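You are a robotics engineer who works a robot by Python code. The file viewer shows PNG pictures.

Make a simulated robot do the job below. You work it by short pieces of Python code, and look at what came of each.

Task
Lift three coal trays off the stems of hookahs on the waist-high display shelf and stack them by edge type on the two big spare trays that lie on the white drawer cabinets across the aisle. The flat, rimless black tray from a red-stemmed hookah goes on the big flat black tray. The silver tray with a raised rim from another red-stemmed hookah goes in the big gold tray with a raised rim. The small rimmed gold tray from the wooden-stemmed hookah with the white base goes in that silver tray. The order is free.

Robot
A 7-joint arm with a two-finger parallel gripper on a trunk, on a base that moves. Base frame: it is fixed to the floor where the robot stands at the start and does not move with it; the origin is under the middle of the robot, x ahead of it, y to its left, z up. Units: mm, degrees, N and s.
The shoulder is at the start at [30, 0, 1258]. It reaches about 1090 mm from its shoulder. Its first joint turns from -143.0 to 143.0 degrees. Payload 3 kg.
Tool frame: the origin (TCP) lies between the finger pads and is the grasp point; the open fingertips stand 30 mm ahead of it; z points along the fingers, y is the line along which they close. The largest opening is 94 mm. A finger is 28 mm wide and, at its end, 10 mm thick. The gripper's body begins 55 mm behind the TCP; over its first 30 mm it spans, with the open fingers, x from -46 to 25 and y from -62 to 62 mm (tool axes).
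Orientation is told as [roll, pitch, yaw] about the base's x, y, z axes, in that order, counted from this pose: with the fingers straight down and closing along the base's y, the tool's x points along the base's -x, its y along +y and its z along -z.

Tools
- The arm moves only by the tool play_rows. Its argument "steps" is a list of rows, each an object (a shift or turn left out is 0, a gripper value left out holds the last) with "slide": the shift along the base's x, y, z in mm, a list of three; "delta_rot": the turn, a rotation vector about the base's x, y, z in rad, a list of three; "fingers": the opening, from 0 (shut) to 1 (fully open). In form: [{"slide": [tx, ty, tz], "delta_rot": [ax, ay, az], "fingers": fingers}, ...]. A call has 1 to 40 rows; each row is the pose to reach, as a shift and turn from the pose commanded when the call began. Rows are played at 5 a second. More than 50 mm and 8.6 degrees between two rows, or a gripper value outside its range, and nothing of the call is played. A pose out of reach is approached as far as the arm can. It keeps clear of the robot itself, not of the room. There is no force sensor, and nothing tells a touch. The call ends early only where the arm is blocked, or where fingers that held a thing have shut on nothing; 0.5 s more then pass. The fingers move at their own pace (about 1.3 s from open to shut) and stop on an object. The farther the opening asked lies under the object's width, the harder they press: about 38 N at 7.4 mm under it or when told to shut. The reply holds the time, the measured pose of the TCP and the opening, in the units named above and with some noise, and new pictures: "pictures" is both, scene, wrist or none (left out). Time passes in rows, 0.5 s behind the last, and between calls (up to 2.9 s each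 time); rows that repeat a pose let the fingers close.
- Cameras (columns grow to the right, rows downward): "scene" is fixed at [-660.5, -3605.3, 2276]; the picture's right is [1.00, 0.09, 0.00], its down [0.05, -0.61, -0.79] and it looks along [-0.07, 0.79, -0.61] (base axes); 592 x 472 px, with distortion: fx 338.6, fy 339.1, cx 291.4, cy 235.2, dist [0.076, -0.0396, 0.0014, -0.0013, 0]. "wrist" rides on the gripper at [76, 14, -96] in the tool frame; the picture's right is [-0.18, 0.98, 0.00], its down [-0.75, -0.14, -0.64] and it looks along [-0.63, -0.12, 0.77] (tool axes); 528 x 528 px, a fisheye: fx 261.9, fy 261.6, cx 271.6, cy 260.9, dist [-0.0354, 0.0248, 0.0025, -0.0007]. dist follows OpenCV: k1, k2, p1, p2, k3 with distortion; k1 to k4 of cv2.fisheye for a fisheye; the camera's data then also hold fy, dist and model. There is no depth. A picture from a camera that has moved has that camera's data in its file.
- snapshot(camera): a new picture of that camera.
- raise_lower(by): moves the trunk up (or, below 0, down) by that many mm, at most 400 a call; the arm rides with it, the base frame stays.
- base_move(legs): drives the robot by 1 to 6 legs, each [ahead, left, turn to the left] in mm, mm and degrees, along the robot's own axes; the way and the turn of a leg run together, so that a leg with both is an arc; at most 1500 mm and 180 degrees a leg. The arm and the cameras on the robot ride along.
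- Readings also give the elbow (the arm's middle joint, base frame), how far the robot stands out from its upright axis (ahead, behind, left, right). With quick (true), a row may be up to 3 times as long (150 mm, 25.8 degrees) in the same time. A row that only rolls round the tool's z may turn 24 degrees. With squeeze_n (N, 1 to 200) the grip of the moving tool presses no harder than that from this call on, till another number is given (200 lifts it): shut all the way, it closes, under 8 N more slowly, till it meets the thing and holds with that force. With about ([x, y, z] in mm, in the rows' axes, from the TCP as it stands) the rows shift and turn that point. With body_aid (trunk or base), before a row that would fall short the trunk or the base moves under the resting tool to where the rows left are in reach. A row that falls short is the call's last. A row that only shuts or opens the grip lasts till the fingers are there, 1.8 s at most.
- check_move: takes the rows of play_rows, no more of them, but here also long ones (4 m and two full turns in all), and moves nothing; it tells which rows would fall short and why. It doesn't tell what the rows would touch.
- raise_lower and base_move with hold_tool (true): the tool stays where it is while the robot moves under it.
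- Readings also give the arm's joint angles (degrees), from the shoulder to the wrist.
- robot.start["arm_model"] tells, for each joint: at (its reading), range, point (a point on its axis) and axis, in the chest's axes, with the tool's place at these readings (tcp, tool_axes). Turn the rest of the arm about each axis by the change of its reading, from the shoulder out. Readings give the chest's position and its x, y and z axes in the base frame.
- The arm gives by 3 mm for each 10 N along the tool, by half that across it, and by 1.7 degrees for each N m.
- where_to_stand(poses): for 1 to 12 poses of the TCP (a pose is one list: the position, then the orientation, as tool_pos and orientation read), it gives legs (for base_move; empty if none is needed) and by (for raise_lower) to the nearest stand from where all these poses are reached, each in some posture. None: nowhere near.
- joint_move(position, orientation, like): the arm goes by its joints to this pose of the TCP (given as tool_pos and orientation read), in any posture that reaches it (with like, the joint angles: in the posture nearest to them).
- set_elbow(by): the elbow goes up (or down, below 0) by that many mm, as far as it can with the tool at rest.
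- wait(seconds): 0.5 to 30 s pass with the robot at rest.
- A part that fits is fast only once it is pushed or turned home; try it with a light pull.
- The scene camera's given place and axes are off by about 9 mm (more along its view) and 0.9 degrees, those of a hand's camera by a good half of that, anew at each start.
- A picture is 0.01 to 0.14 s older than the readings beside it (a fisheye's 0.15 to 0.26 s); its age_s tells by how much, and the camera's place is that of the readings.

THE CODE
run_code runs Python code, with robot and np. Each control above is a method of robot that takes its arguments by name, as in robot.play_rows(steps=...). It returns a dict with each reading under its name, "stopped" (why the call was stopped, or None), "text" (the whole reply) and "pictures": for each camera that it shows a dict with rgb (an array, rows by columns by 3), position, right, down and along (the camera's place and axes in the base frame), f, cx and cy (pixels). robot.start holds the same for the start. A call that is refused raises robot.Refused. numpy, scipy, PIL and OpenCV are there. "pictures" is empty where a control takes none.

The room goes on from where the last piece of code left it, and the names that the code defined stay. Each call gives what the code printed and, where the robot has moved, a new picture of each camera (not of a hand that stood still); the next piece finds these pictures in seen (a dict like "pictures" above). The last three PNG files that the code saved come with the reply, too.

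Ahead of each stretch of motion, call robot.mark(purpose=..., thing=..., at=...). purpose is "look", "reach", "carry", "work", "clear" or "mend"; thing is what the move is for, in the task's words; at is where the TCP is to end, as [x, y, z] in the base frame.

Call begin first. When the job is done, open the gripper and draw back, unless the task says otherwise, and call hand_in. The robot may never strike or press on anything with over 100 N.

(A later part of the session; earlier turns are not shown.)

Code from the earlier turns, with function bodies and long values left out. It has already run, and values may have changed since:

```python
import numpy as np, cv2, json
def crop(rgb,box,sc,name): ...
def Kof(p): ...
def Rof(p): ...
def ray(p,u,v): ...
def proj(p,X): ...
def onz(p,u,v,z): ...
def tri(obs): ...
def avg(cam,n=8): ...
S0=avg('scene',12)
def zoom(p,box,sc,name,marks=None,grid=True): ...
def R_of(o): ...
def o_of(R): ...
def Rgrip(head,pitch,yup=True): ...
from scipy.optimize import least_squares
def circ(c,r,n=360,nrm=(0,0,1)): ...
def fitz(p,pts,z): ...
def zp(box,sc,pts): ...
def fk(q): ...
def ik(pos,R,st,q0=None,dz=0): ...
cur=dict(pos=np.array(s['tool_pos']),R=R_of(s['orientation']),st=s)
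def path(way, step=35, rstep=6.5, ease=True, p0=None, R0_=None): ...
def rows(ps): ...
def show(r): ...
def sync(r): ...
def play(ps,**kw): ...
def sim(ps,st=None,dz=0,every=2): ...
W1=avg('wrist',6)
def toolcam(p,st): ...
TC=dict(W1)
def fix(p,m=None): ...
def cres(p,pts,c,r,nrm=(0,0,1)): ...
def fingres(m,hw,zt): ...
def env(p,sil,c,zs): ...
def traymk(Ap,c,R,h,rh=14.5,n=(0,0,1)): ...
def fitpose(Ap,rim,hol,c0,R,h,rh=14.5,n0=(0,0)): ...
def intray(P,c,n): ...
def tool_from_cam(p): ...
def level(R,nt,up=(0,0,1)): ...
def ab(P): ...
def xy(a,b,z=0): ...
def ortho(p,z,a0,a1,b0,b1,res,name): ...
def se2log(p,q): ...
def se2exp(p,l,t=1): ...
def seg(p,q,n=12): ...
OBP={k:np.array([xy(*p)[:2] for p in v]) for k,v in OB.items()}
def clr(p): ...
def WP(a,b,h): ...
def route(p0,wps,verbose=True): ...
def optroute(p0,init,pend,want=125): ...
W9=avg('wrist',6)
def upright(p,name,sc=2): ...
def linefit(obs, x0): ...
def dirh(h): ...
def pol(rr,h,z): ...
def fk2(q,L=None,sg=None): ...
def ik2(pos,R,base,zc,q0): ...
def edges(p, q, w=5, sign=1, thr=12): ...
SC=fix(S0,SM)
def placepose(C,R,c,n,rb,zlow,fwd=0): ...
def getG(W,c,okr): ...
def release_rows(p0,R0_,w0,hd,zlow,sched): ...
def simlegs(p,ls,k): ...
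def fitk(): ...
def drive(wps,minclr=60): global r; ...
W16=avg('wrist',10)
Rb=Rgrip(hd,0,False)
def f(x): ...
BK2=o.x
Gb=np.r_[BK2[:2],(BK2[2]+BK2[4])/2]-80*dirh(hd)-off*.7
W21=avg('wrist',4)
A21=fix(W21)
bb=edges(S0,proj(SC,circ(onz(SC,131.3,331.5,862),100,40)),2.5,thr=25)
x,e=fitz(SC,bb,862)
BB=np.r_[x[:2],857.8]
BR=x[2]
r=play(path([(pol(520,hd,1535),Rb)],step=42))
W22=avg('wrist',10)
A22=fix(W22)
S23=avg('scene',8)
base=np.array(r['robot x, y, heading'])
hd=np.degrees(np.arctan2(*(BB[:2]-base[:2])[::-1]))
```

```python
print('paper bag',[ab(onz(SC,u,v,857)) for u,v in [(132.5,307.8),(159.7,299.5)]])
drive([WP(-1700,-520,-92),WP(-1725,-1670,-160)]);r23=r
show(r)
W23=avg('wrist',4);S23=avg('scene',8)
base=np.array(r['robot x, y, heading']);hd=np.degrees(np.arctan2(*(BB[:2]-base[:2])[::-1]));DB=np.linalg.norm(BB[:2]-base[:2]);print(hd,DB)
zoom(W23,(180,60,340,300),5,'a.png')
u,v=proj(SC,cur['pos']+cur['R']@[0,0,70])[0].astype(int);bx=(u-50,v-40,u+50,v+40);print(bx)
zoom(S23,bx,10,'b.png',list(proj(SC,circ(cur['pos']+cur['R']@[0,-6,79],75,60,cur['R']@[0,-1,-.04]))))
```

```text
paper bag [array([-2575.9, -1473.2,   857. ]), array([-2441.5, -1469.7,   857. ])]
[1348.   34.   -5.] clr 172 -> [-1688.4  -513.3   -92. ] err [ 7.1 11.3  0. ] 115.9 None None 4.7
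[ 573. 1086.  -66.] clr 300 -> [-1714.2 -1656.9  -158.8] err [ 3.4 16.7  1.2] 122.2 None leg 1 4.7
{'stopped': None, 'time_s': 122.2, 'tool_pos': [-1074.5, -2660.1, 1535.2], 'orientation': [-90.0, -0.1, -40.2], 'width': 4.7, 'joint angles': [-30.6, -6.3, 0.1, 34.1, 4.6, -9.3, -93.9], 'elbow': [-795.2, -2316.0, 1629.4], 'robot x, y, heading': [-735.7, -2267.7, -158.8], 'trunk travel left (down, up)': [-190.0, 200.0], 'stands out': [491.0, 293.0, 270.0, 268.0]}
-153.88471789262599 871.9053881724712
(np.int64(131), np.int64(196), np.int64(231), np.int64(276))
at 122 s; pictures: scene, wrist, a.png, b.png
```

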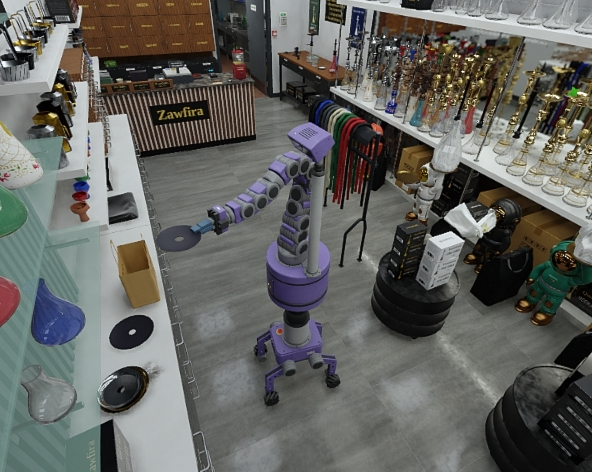

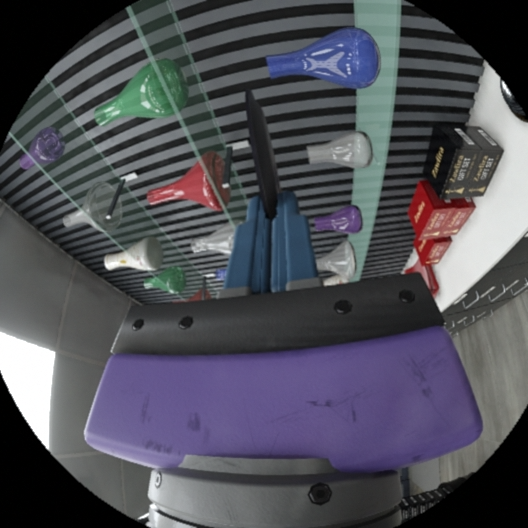

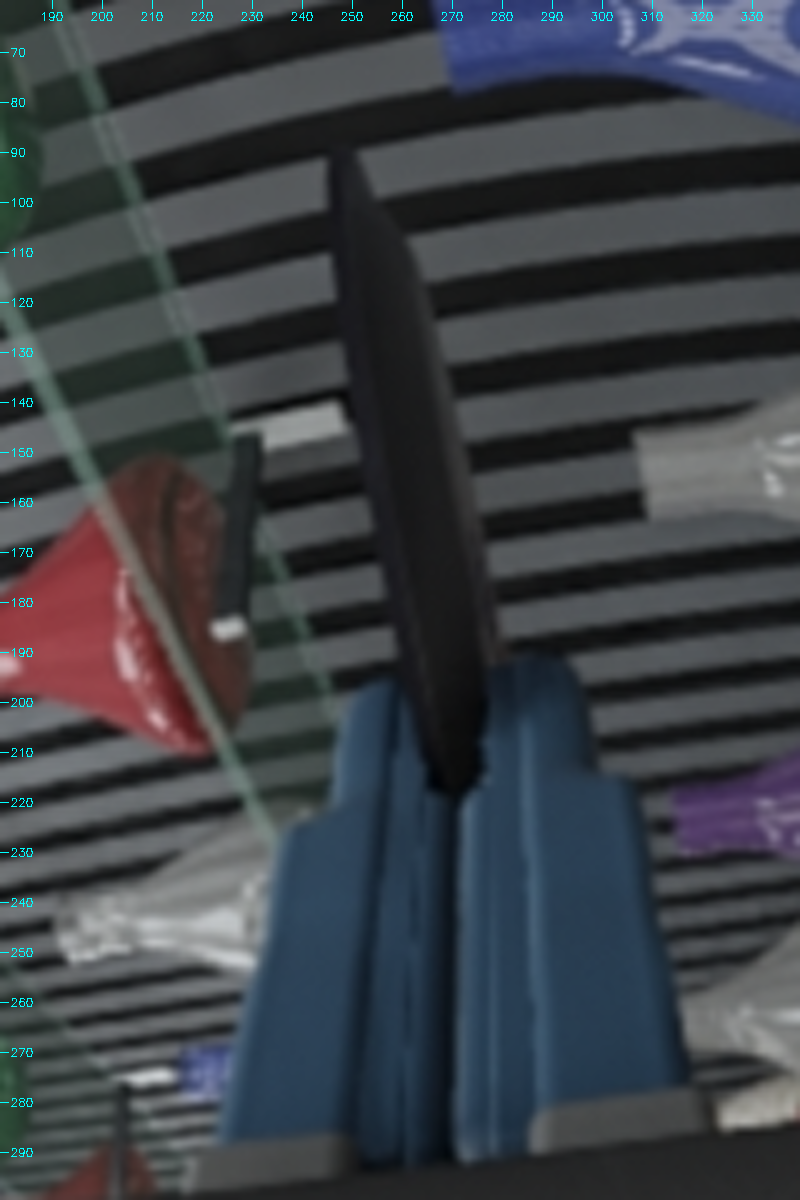

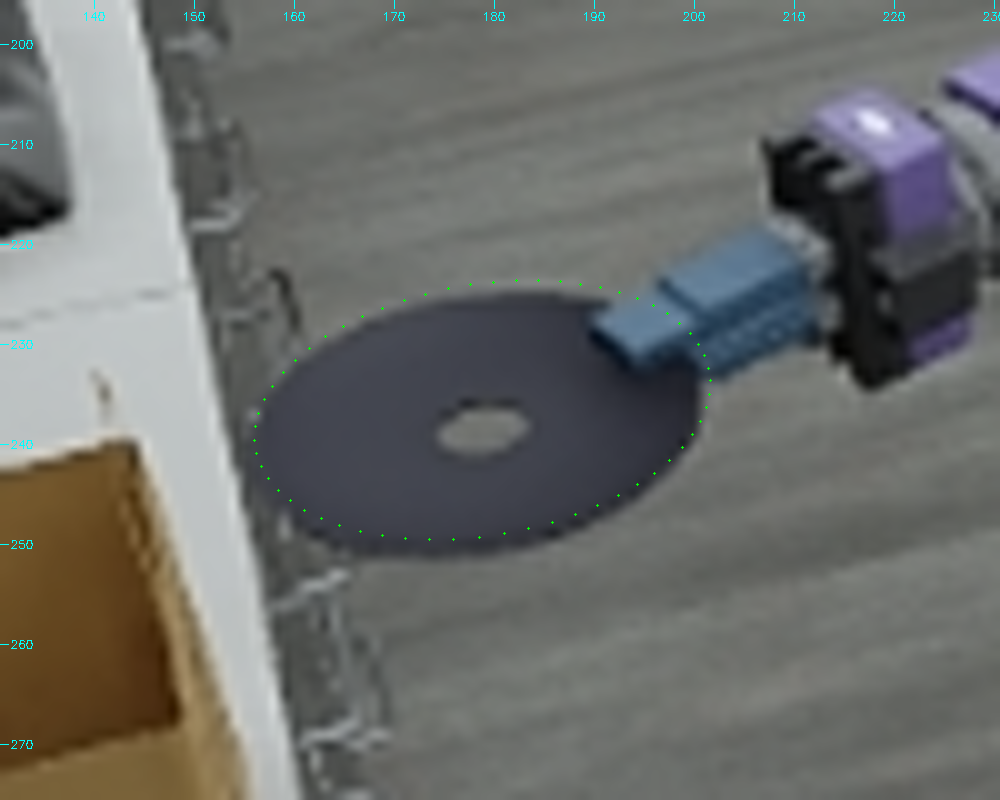

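```python
T=fix(TC)
topB=zp((180,60),5,[(342,143),(328,170),(330,250),(345,380),(370,520),(393,650),(420,760)]);botB=zp((180,60),5,[(412,250),(445,350),(475,470),(496,630)])
def f(x):
    n=np.array([x[3],-1,x[4]]);n/=np.linalg.norm(n)
    return np.r_[cres(T,topB,x[:3]+5.6*n,75.2,n),cres(T,botB,x[:3]-1.3*n,59.4,n),(x[0])/1.5,(x[2]-78.5)/1.5,x[3]/.03]
o=least_squares(f,[0,0,79,.001,-.04]);print(o.x[:3],np.degrees(o.x[3:]),o.fun);cB=o.x[:3];nB=np.array([o.x[3],-1,o.x[4]]);nB/=np.linalg.norm(nB)
Rp=Rgrip(hd,24,False);pp=placepose(BB,Rp,cB,nB,59.4,905,-5)
way=[(pol(600,hd+13,1380),Rgrip(hd+13,12,False)),(pol(680,hd+3,1200),Rgrip(hd+3,22,False)),(pol(755,hd,1040),Rp),(pp,Rp)]
ps=path(way,step=40)
print([round(np.hypot(max(e[0]+2592,0),e[2]-1282)) for e in [ab(p+R@[0,-8,155]) for p,R,f_ in ps]]);print('camera',ab(pp+Rp@[100,14,-96]))
t=robot.check_move(steps=rows(path(way+[(placepose(BB,Rgrip(hd,17,False),cB,nB,59.4,862),Rgrip(hd,17,False)),(pol(790,hd,900),Rgrip(hd,45,False)),(pol(740,hd,920),Rgrip(hd,45,False))],step=40)))['text'];print(t)
if t.startswith('every'):
    r=play(ps);r24=r
    W24=avg('wrist',6);A24=fix(W24);S24=avg('scene',8)
    zoom(W24,(190,20,440,300),4,'a.png',traymk(A24,BB,BR,4.5)[:120]);zoom(S24,(80,270,220,390),7,'b.png')
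```

```text
[-0.8 -0.1 78.4] [ 0.1 -1.8] [ 0.6  0.5 -0.2 -0.5 -0.1 -0.3  0.6  0.5 -0.1 -0.9  1.  -0.5 -0.   0. ]
[341, 305, 264, 223, 185, 149, 122, 104, 98, 108, 129, 157, 189, 223, 259, 295, 330, 360, 377]
camera [-2412.3 -1533.1   986.7]
every row is in reach
{'stopped': None, 'time_s': 126.5, 'tool_pos': [-1450.3, -2617.5, 961.5], 'orientation': [-66.0, -0.3, -63.6], 'width': 4.7, 'joint angles': [-8.2, 24.3, 3.3, 21.9, -3.0, -15.5, -90.7], 'elbow': [-1167.7, -2473.0, 1262.0], 'robot x, y, heading': [-735.6, -2267.8, -158.8], 'trunk travel left (down, up)': [-190.0, 200.0], 'stands out': [826.0, 292.0, 261.0, 268.0]}
err [-0.2 -0.5  1.1] [-0.3 -0.1  0.3]
at 127 s; pictures: scene, wrist, a.png, b.png
```

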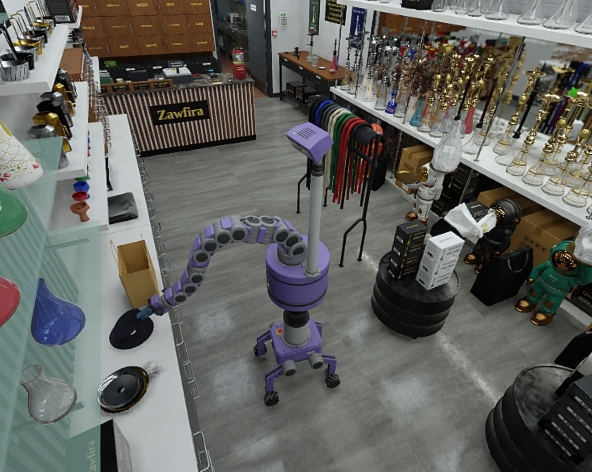

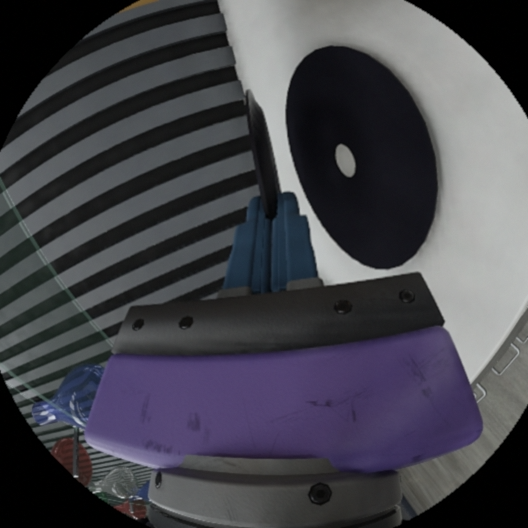

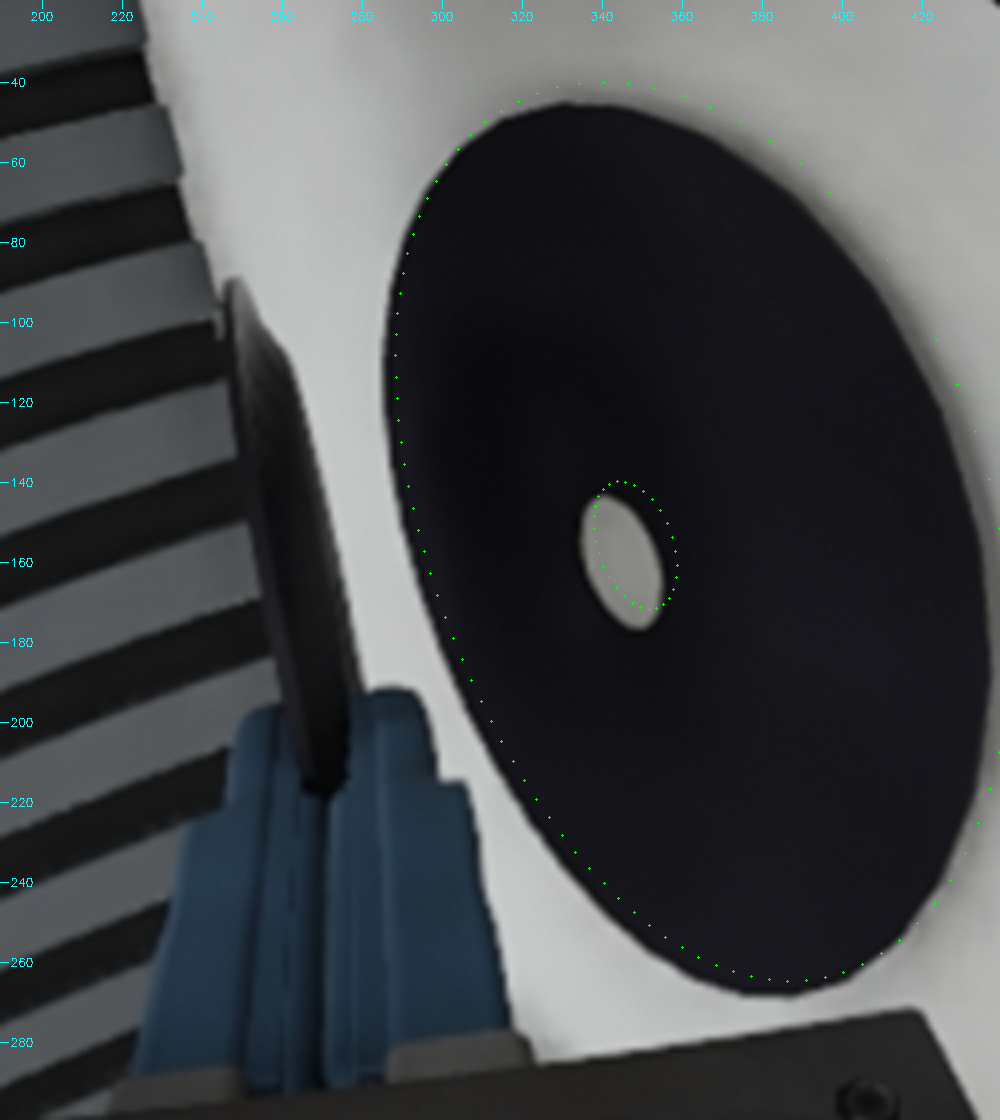

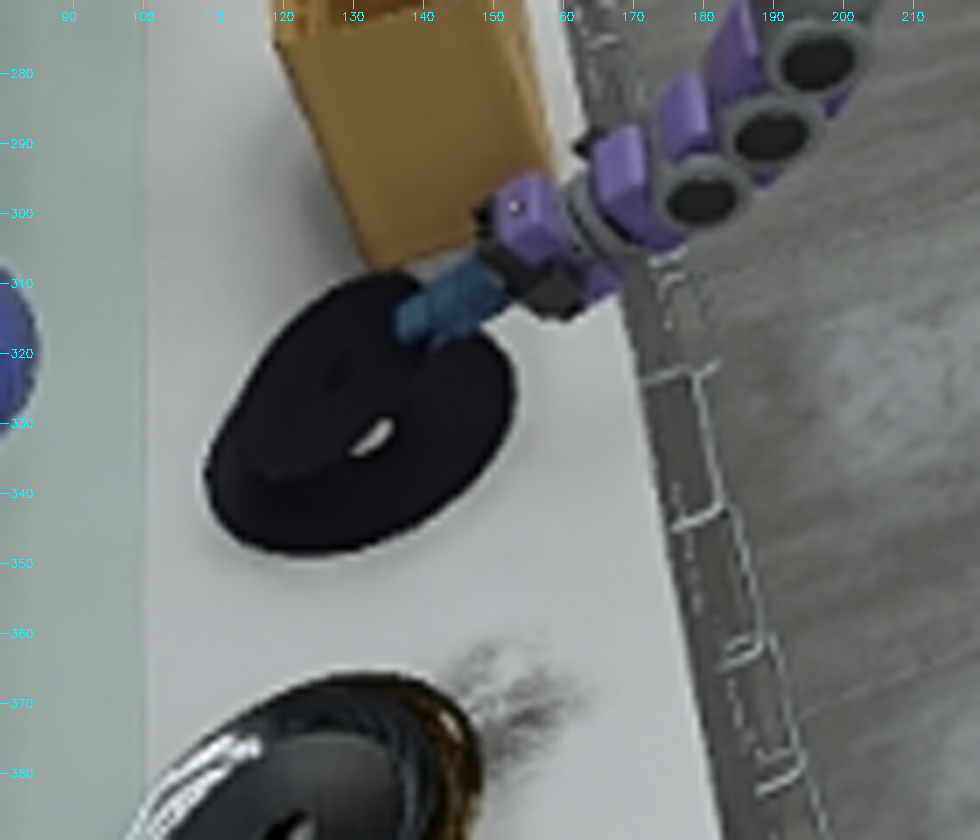

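```python
e24=edges(W24,proj(A24,circ(BB+[0,0,4.5],BR,48)),9,thr=10);h24=edges(W24,proj(A24,circ(onz(A24,345,160,858),14.7,16)),4,-1)
o=least_squares(lambda x:np.r_[cres(A24,e24,x[:3],x[3]),cres(A24,h24,[x[0],x[1],x[4]],x[5]),(x[3]-99.8)/.6,(x[4]-857.8)/1.5],[*BB[:2],863,100,858,14.7]);print(o.x,np.abs(o.fun).max())
BB=np.r_[o.x[:2],o.x[4]];BTOP=o.x[2]+1;BR=o.x[3]
Rp=Rgrip(hd,17,False);pp=placepose(BB,Rp,cB,nB,59.4,BTOP-1.5,2)
print(pp,[ (pp+Rp@q)[2].round(1) for q in ([0,14.4,30],[0,17,0],[0,47,-55],[0,55,-190])])
r=play(path([(pp+[0,0,12],Rp),(pp,Rp)],step=12)+[(pp,Rp,None)]);r25=r
W25=avg('wrist',6);A25=fix(W25);pt,Rt=tool_from_cam(W25)
zoom(W25,(190,20,440,300),4,'a.png',traymk(A25,BB,BR,BTOP-1-BB[2])[:120]+list(proj(T,circ(cB+5.6*nB,75.2,60,nB))))
```

```text
[-1518.9 -2656.3   865.1   100.3   860.     14.7] 1.455116153544547
[-1453.7 -2623.5   904.3] [np.float64(881.7), np.float64(888.0), np.float64(875.4), np.float64(907.2)]
{'stopped': None, 'time_s': 128.3, 'tool_pos': [-1451.5, -2624.6, 904.5], 'orientation': [-73.3, -0.1, -63.7], 'width': 4.9, 'joint angles': [-9.0, 28.5, 3.0, 19.9, -2.1, -19.5, -89.8], 'elbow': [-1165.5, -2485.7, 1183.2], 'robot x, y, heading': [-735.6, -2267.8, -158.8], 'trunk travel left (down, up)': [-190.0, 200.0], 'stands out': [831.0, 292.0, 261.0, 268.0]}
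err [ 2.2 -1.1  0.2] [-0.2  0.2  0.2]
at 128 s; pictures: scene, wrist, a.png
```

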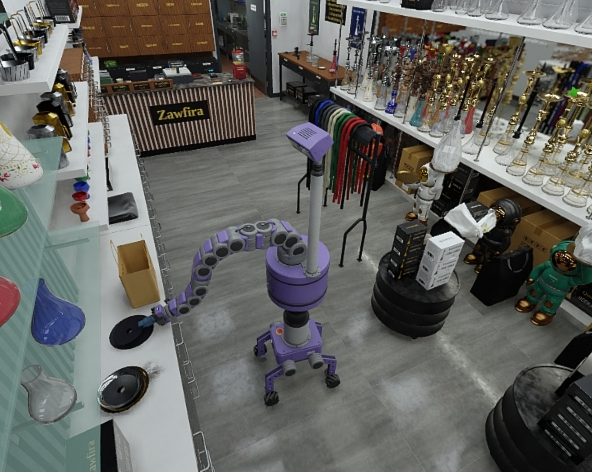

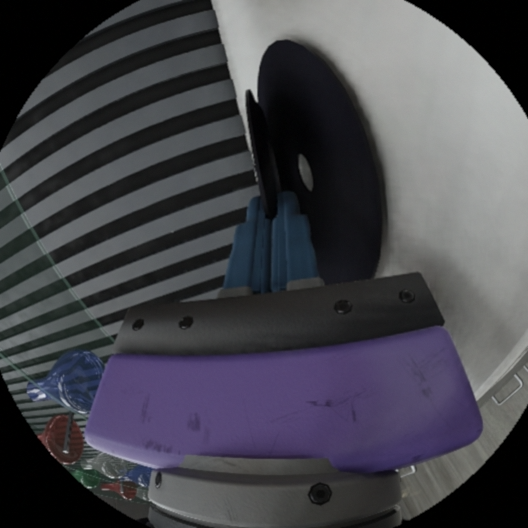

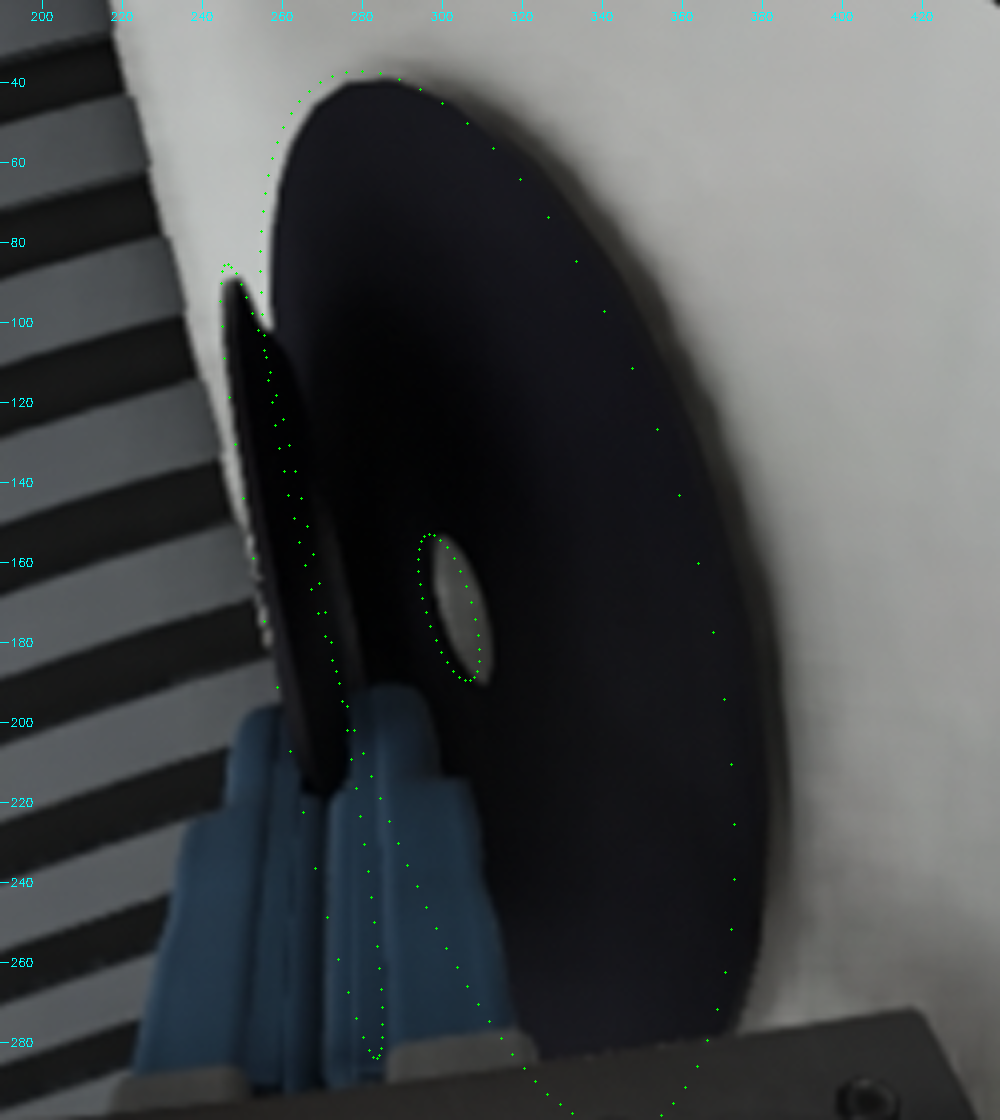

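```python
sched=[(17,0,8,None,8),(19,0,24,30,2),(24,0,30,30,0),(31,-1,30,30,0),(38,-3,30,30,0),(44,-6,30,30,0),(46,-11,30,30,0),(46,-16,30,30,0),(46,-21,30,30,0),(46,-27,30,30,0),(46,-34,30,30,0),(46,-44,30,30,1),(46,-56,30,30,8),(46,-66,30,30,20),(46,-70,30,30,28)]
ps=release_rows(cur['pos'],cur['R'],4.8,hd,869.5,sched)
t=robot.check_move(steps=rows(ps))['text'];print(t,cur['pos'],ps[0][0],ps[1][0],ps[-1][0])
if t.startswith('every'):
    robot.mark(purpose='clear',thing='flat black tray',at=list(ps[-1][0]))
    r=play(ps);r26=r
    W26=avg('wrist',8);A26=fix(W26);S26=avg('scene',10)
    gam=lambda p:(255*(p['rgb']/255.)**.45).astype(np.uint8)
    zoom(gam(W26),(130,30,380,300),4,'a.png',traymk(A26,BB-[0,0,2.5],BR,5)[:120]);zoom(gam(S26),(90,290,180,370),11,'b.png')
```

```text
every row is in reach [-1453.7 -2623.5   904.3] [-1454.1 -2623.7   899.6] [-1456.8 -2625.    901.9] [-1406.9 -2600.6   935.4]
{'stopped': None, 'time_s': 131.9, 'tool_pos': [-1405.2, -2601.2, 935.8], 'orientation': [-44.1, -0.1, -63.7], 'width': 30.0, 'joint angles': [-9.0, 22.4, 3.6, 21.7, 0.4, -6.1, -94.1], 'elbow': [-1162.7, -2473.5, 1302.4], 'robot x, y, heading': [-735.5, -2267.8, -158.8], 'trunk travel left (down, up)': [-190.0, 200.0], 'stands out': [786.0, 292.0, 261.0, 268.0]}
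err [ 1.7 -0.6  0.4] [-0.1  0.   0.2]
at 132 s; pictures: scene, wrist, a.png, b.png
```

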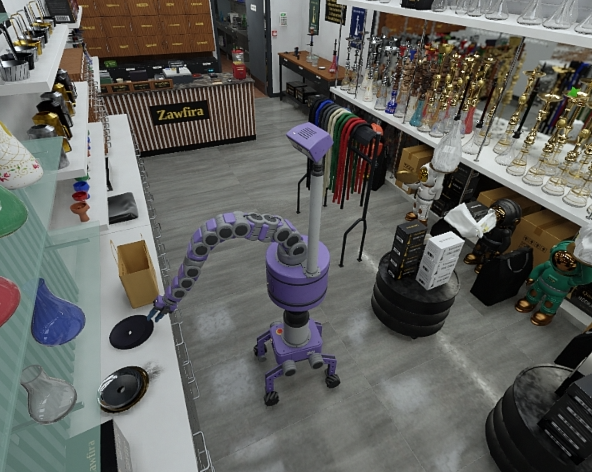

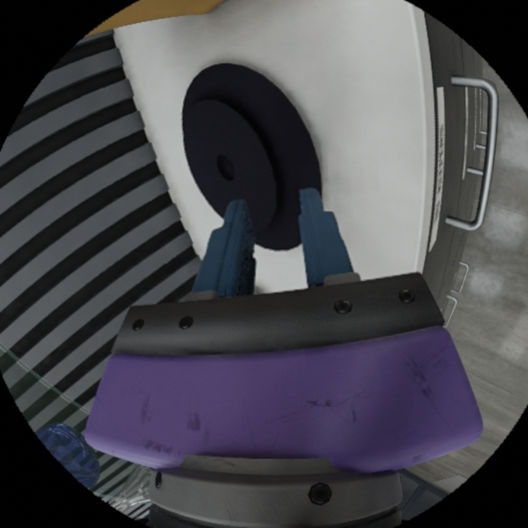

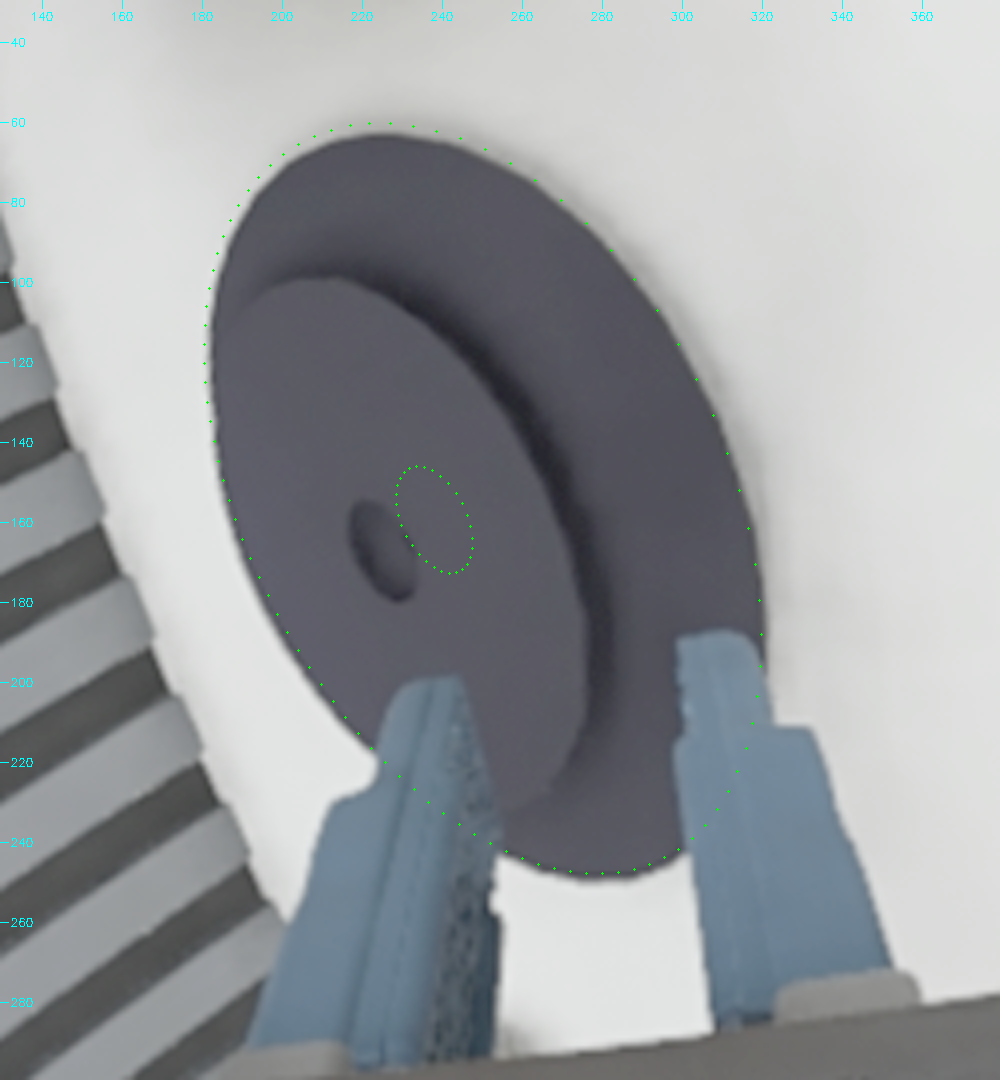

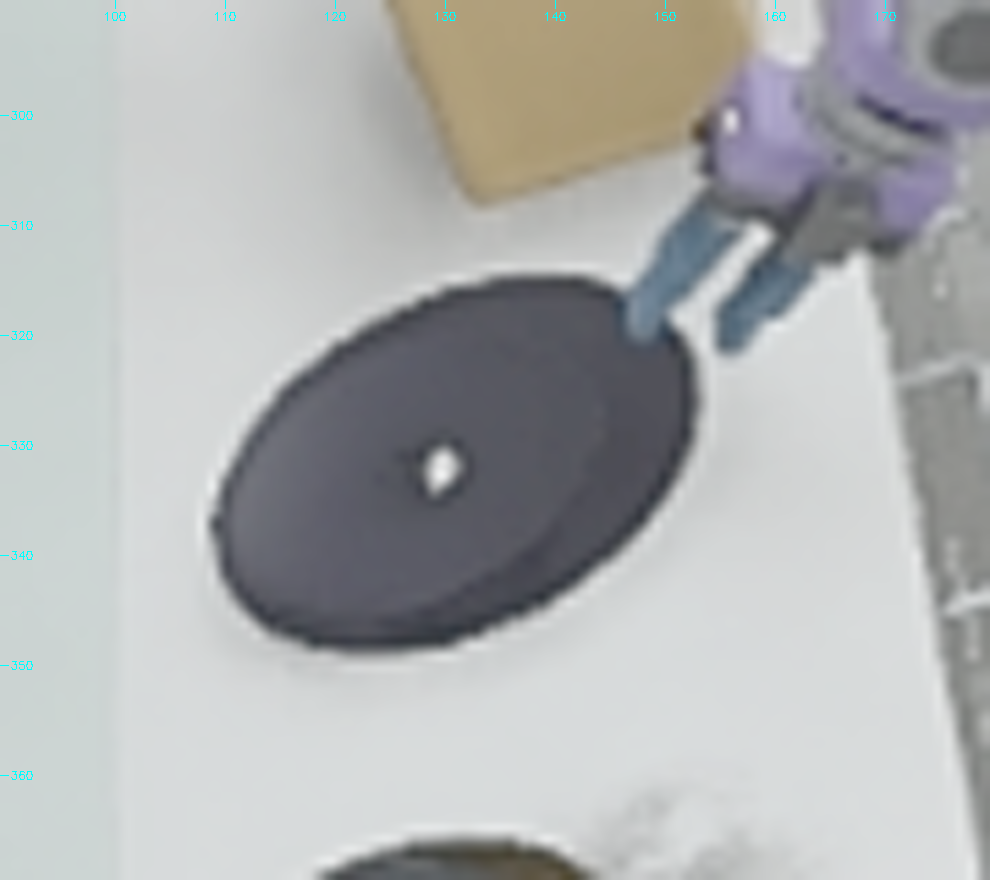

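```python
b=(130,30)
sm=zp(b,4,[(225,330),(260,290),(320,275),(380,292),(450,345),(520,435),(565,540),(587,650),(582,730),(555,785),(515,810)]);sh=zp(b,4,[(348,530),(365,501),(395,515),(414,560),(412,590),(398,602),(370,585)])
eb=edges(W26,proj(A26,circ(BB+[0,0,2.5],BR,48)),5,thr=10);eb=eb[(eb[:,1]<185)|((eb[:,0]>258)&(eb[:,0]<298))]
xb,e=fitz(A26,eb,862.5);print(xb,e)
def f(x):
    n=np.array([x[3],x[4],1.]);n/=np.linalg.norm(n);return np.r_[cres(A26,sm,x[:3]+5*n,75,n),cres(A26,sh,x[:3],14.5,n)]
o=least_squares(f,[*BB[:2],865,.001,.001]);print(o.x[:3],np.degrees(o.x[3:]),'rel',o.x[:2]-xb[:2],ab(o.x[:2]-xb[:2]),np.abs(o.fun).max())
x2,e=fitz(A26,sm,870);print(x2,e,ab(x2[:2]-xb[:2]))
smS=zp((90,290),11,[(605,425),(585,485),(540,545),(470,595),(400,620),(330,622),(275,605),(235,550)]);x3,e=fitz(SC,smS,870);x4,e=fitz(SC,bb,862.5);print(x3,ab(x3[:2]-x4[:2]))
P=tri([(A22,329.8,230),(SC,423,60.8)]);print('small gold',P,ab(P[0]))
P=tri([(A22,492,213),(fix(W9),490,353),(fix(W1),484,343)]);print('white base',P,ab(P[0]))
print(ab(onz(A22,494,214,810)),ab(onz(fix(W16),468,230,810)),'pole',ab(onz(A22,518,190,798.5)),ab(onz(fix(W16),491.5,205,798.5)),'left nb',ab(onz(A22,498,258,805)),'teal',ab(onz(A22,490,168,805)))
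```

```text
[-1517.1 -2658.5   100.9] 2.53
[-1527.9 -2667.5   866.4] [0.5 0.6] rel [-10.8  -9.1] [-13.8  -2.9] 0.7796998244030311
[-1528.8 -2668.4    75.6] 0.49 [-15.   -3.3]
[-1526.5 -2668.     74. ] [-14.9 -10.4]
small gold (array([ 415.8,  679.2, 1436.6]), [0.3, 0.3]) [ 686.   404.5 1436.6]
white base (array([357.8, 669.8, 862. ]), [11.7, 18.6, 22.6]) [630.4 423.4 862. ]
[673.8 416.7 810. ] [691.9 417.4 810. ] pole [541.8 346.8 798.5] [545.2 345.5 798.5] left nb [675.2 575.9 805. ] teal [659.  253.2 805. ]
at 132 s; pictures: none, as the robot has not moved
```

```python
SGc=xy(682,410,1430);hg=-5
stand=WP(-225,725,-48)
for zc in (1250,1290,1330):
    print(zc,[(lambda o:(o[0].round().tolist(),round(o[1])))(ik2(SGc-d*dirh(hg)+[0,0,dz],Rgrip(hg,0,False),stand,zc,[-55,10,0,22,0,-10,-90])) for d,dz in ((58,0),(58,100),(150,20))])
    print('   place',[(lambda o:(o[0][[1,3,5]].round().tolist(),round(o[1])))(ik2([d,0,z],Rgrip(0,p,False),[0,0,0],zc,[0,10,0,28,0,-10,-90])) for d,z,p in ((580,1540,8),(640,1330,25),(660,1200,28),(760,930,20),(720,950,40))])
```

```text
1250 [([-66.0, 21.0, 0.0, 11.0, 56.0, -9.0, -143.0], 0), ([-66.0, 20.0, 0.0, 7.0, 95.0, -8.0, -186.0], 0), ([-70.0, 14.0, 0.0, 20.0, 44.0, -13.0, -126.0], 0)]
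   place [([-2.0, 32.0, -8.0], 0), ([6.0, 32.0, -10.0], 0), ([12.0, 32.0, -15.0], 0), ([29.0, 21.0, -20.0], 0), ([25.0, 23.0, -12.0], 0)]
1290 [([-66.0, 21.0, 0.0, 12.0, 48.0, -10.0, -134.0], 0), ([-66.0, 20.0, 0.0, 9.0, 76.0, -8.0, -165.0], 0), ([-70.0, 15.0, 0.0, 20.0, 40.0, -15.0, -121.0], 0)]
   place [([-2.0, 34.0, -11.0], 0), ([7.0, 33.0, -13.0], 0), ([13.0, 32.0, -17.0], 0), ([32.0, 19.0, -20.0], 0), ([27.0, 22.0, -13.0], 0)]
1330 [([-66.0, 22.0, 0.0, 13.0, 43.0, -12.0, -127.0], 0), ([-66.0, 20.0, 0.0, 11.0, 62.0, -9.0, -149.0], 0), ([-70.0, 16.0, 0.0, 21.0, 37.0, -16.0, -116.0], 0)]
   place [([-1.0, 36.0, -14.0], 0), ([9.0, 34.0, -15.0], 0), ([16.0, 32.0, -19.0], 0), ([34.0, 17.0, -20.0], 0), ([29.0, 20.0, -13.0], 0)]
at 132 s; pictures: none, as the robot has not moved
```

```python
hg=-2;stand=WP(-220,745,-48)
sync(r26);base=np.array(r26['robot x, y, heading']);hb=base[2]
robot.mark(purpose='reach',thing='small rimmed gold tray',at=list(SGc-58*dirh(hg)))
ps=path([(pol(690,hb+12,1080),Rgrip(hb+12,38,False)),(pol(620,hb+32,1290),Rgrip(hb+30,22,False)),(pol(580,hb+52,1430),Rgrip(hb+46,8,False))],step=45)
t=robot.check_move(steps=rows(ps))['text'];print(t)
wps=[WP(-1690,-520,-92),WP(-1130,720,-86),stand];route(base,wps)
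if t.startswith('every'):
    r=play(ps)
    r=robot.raise_lower(by=110);show(r)
    drive(wps);r27=r;show(r)
    W27=avg('wrist',10);A27=fix(W27);S27=avg('scene',6)
    upright(W27,'a.png');print(proj(A27,SGc))
```

```text
every row is in reach
[ -562. -1065.    67.] {}
[-1360.   -64.     6.] {'rackfoot': 182, 'hoses': 190}
[-106.  921.   38.] {'rackfoot': 166, 'hoses': 189, 'bag': 245, 'unknown': 9}
{'stopped': None, 'time_s': 136.2, 'tool_pos': [-904.5, -2825.4, 1431.6], 'orientation': [-81.7, 0.1, -23.0], 'width': 30.0, 'joint angles': [-60.0, -0.8, -5.3, 33.3, 23.1, -10.6, -97.1], 'elbow': [-756.2, -2435.0, 1602.1], 'robot x, y, heading': [-735.5, -2267.8, -158.8], 'trunk travel left (down, up)': [-190.0, 200.0], 'stands out': [393.0, 293.0, 491.0, 268.0]}
err [-1.4 -2.4  1.6] [ 0.3 -0.  -0.2]
{'stopped': None, 'time_s': 138.1, 'tool_pos': [-903.6, -2826.2, 1542.1], 'orientation': [-81.7, 0.1, -22.9], 'width': 30.0, 'joint angles': [-60.1, -0.8, -5.1, 33.3, 23.2, -10.7, -97.6], 'elbow': [-756.4, -2432.6, 1709.8], 'robot x, y, heading': [-735.5, -2267.8, -158.8], 'trunk travel left (down, up)': [-300.0, 90.0], 'stands out': [393.0, 293.0, 492.0, 268.0]}
[ -562. -1065.    65.] clr 302 -> [-1663.5  -515.    -94.8] err [21.1 16.8 -2.8] 144.4 None leg 1 30.0
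[-1341.  -118.     9.] clr 158 -> [-1148.1   693.1   -85.4] err [ -3.3 -32.2   0.6] 151.2 None None 30.0
too tight 9.508033715343942
{'stopped': None, 'time_s': 151.2, 'tool_pos': [-855.6, -248.6, 1540.5], 'orientation': [-81.9, -0.2, 50.4], 'width': 30.0, 'joint angles': [-60.1, -0.8, -4.9, 33.3, 22.9, -10.9, -97.5], 'elbow': [-1189.4, 5.9, 1710.5], 'robot x, y, heading': [-1339.1, 73.0, -85.4], 'trunk travel left (down, up)': [-299.0, 91.0], 'stands out': [393.0, 292.0, 492.0, 253.0]}
[[329.8 404.9]]
at 151 s; pictures: scene, wrist, a.png
```

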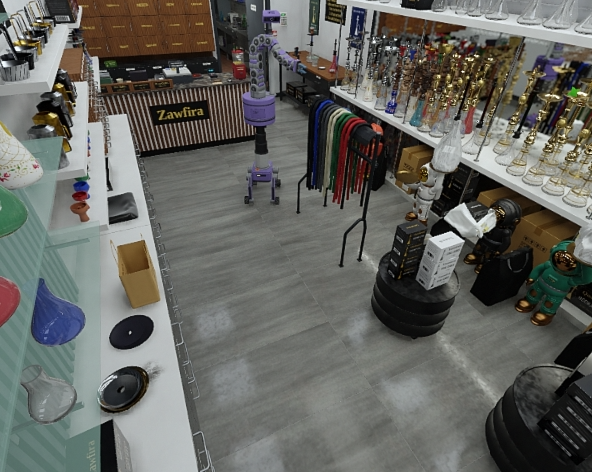

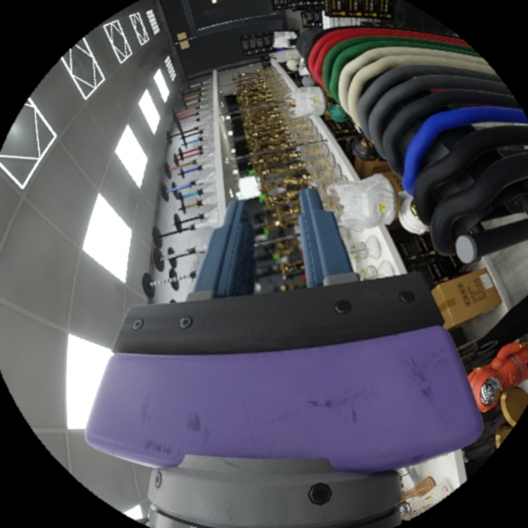

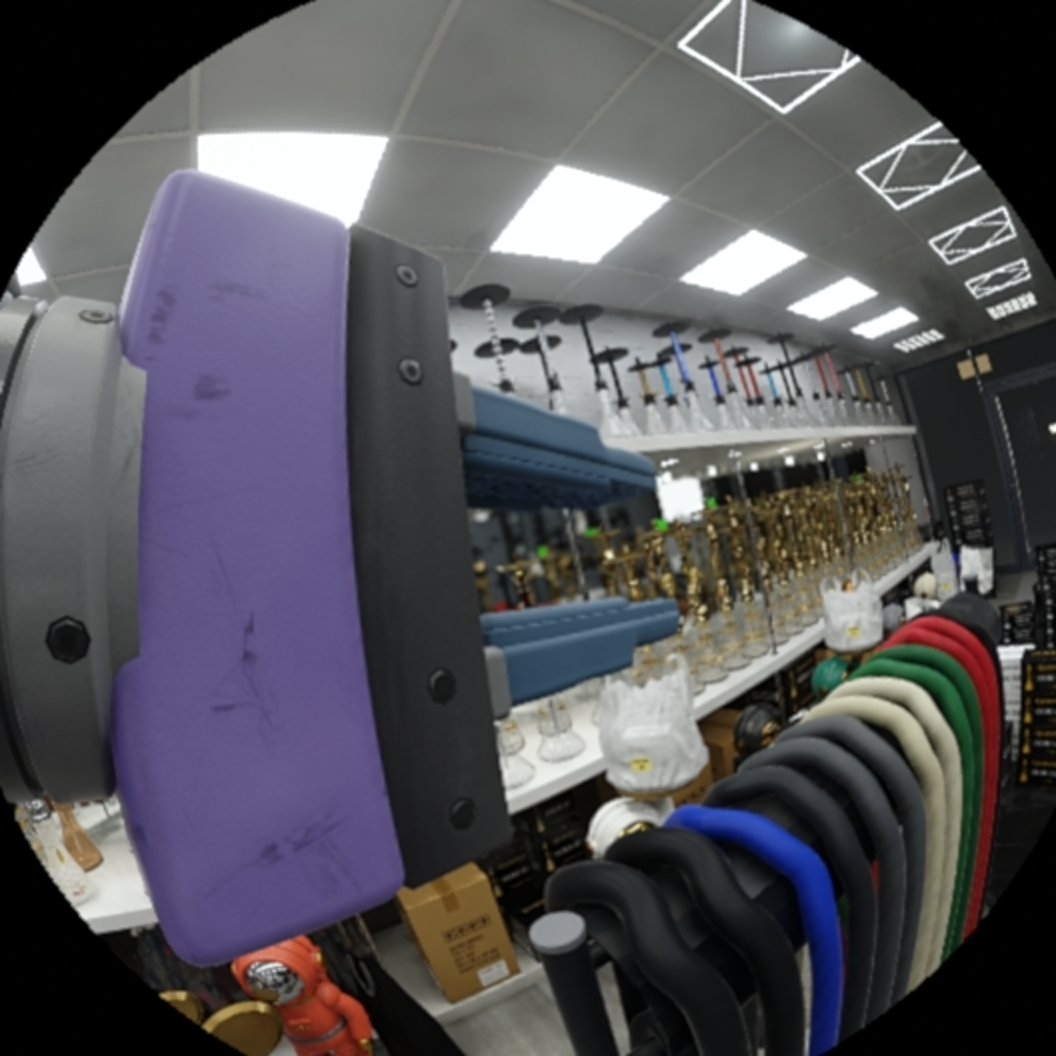

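```python
zoom(W27,(448,310,528,470),8,'a.png')
for n,(u,v) in dict(traytop=(501,407),trayfar=(514,426),traynear=(512,388),trayfront=(527,405),tray2=(503,436),tray2b=(498,447)).items(): print(n,ab(onz(A27,u,v,534)),ab(onz(A27,u,v,450)))
print('head',ab(tri([(A27,485,389),(SC,376,129)])[0]))
print('rack post',ab(tri([(A27,466,249),(SC,323,95.5)])[0]))
```

```text
traytop [292.1 760.  534. ] [398.2 802.4 450. ]
trayfar [214.6 875.1 534. ] [314.3 927.2 450. ]
traynear [160.2 650.5 534. ] [255.4 683.8 450. ]
trayfront [ 78.3 749.7 534. ] [166.7 791.3 450. ]
tray2 [330.1 949.5 534. ] [ 439.4 1007.8  450. ]
tray2b [ 399.2 1034.3  534. ] [ 514.3 1099.6  450. ]
head [352.9 617.3 619.3]
rack post [-678.   144.  1283.9]
at 151 s; pictures: a.png
```

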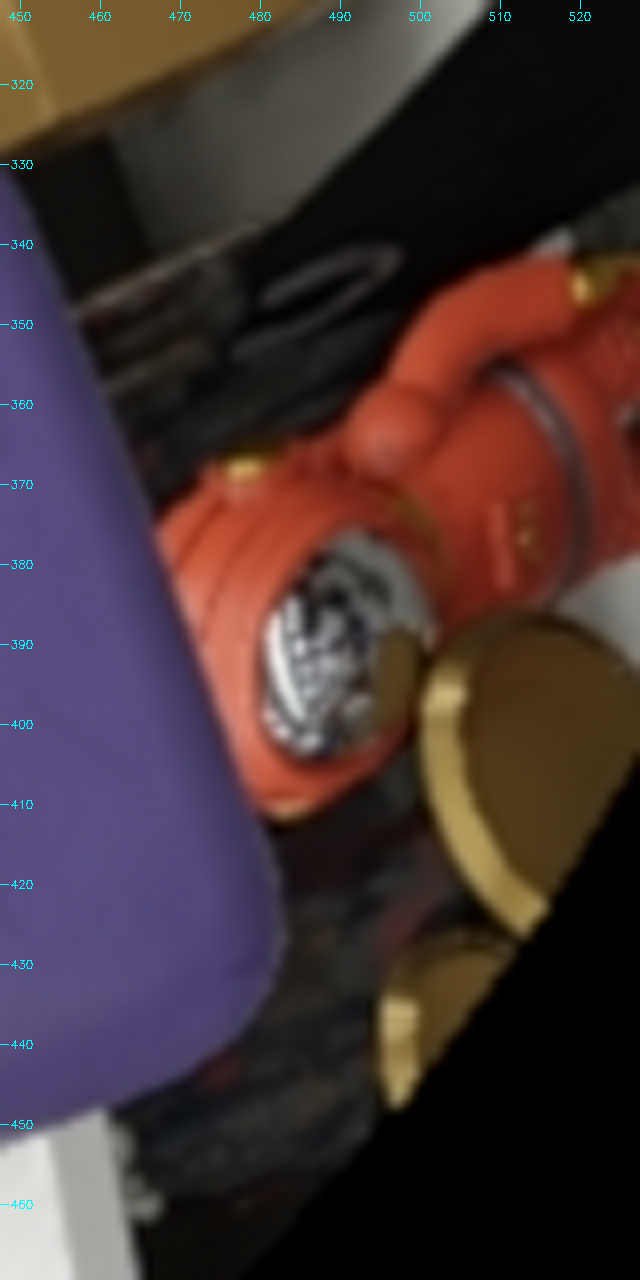

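```python
OBP['unknown']=np.array([xy(*p)[:2] for p in seg((170,520),(170,1500))+[(70,765)]])
stand=WP(-235,740,-48)
drive([stand]);r28=r;show(r)
W28=avg('wrist',10);A28=fix(W28)
upright(W28,'a.png');u,v=proj(A28,SGc)[0].astype(int);print(u,v);bx=(u-60,v-70,u+70,v+70);print(bx)
zoom(W28,bx,8,'b.png')
```

```text
[-124.  922.   36.] clr 86 -> [-251.8  735.9  -49. ] err [-12.9 -11.5  -1. ] 156.2 None None 30.0
{'stopped': None, 'time_s': 156.2, 'tool_pos': [13.7, 560.3, 1541.7], 'orientation': [-82.1, -0.3, 86.8], 'width': 30.0, 'joint angles': [-59.9, -1.0, -4.7, 33.5, 22.5, -11.0, -97.6], 'elbow': [-405.0, 570.4, 1709.1], 'robot x, y, heading': [-567.8, 531.6, -49.0], 'trunk travel left (down, up)': [-299.0, 91.0], 'stands out': [393.0, 292.0, 488.0, 264.0]}
314 180
(np.int64(254), np.int64(110), np.int64(384), np.int64(250))
at 156 s; pictures: scene, wrist, a.png, b.png
```

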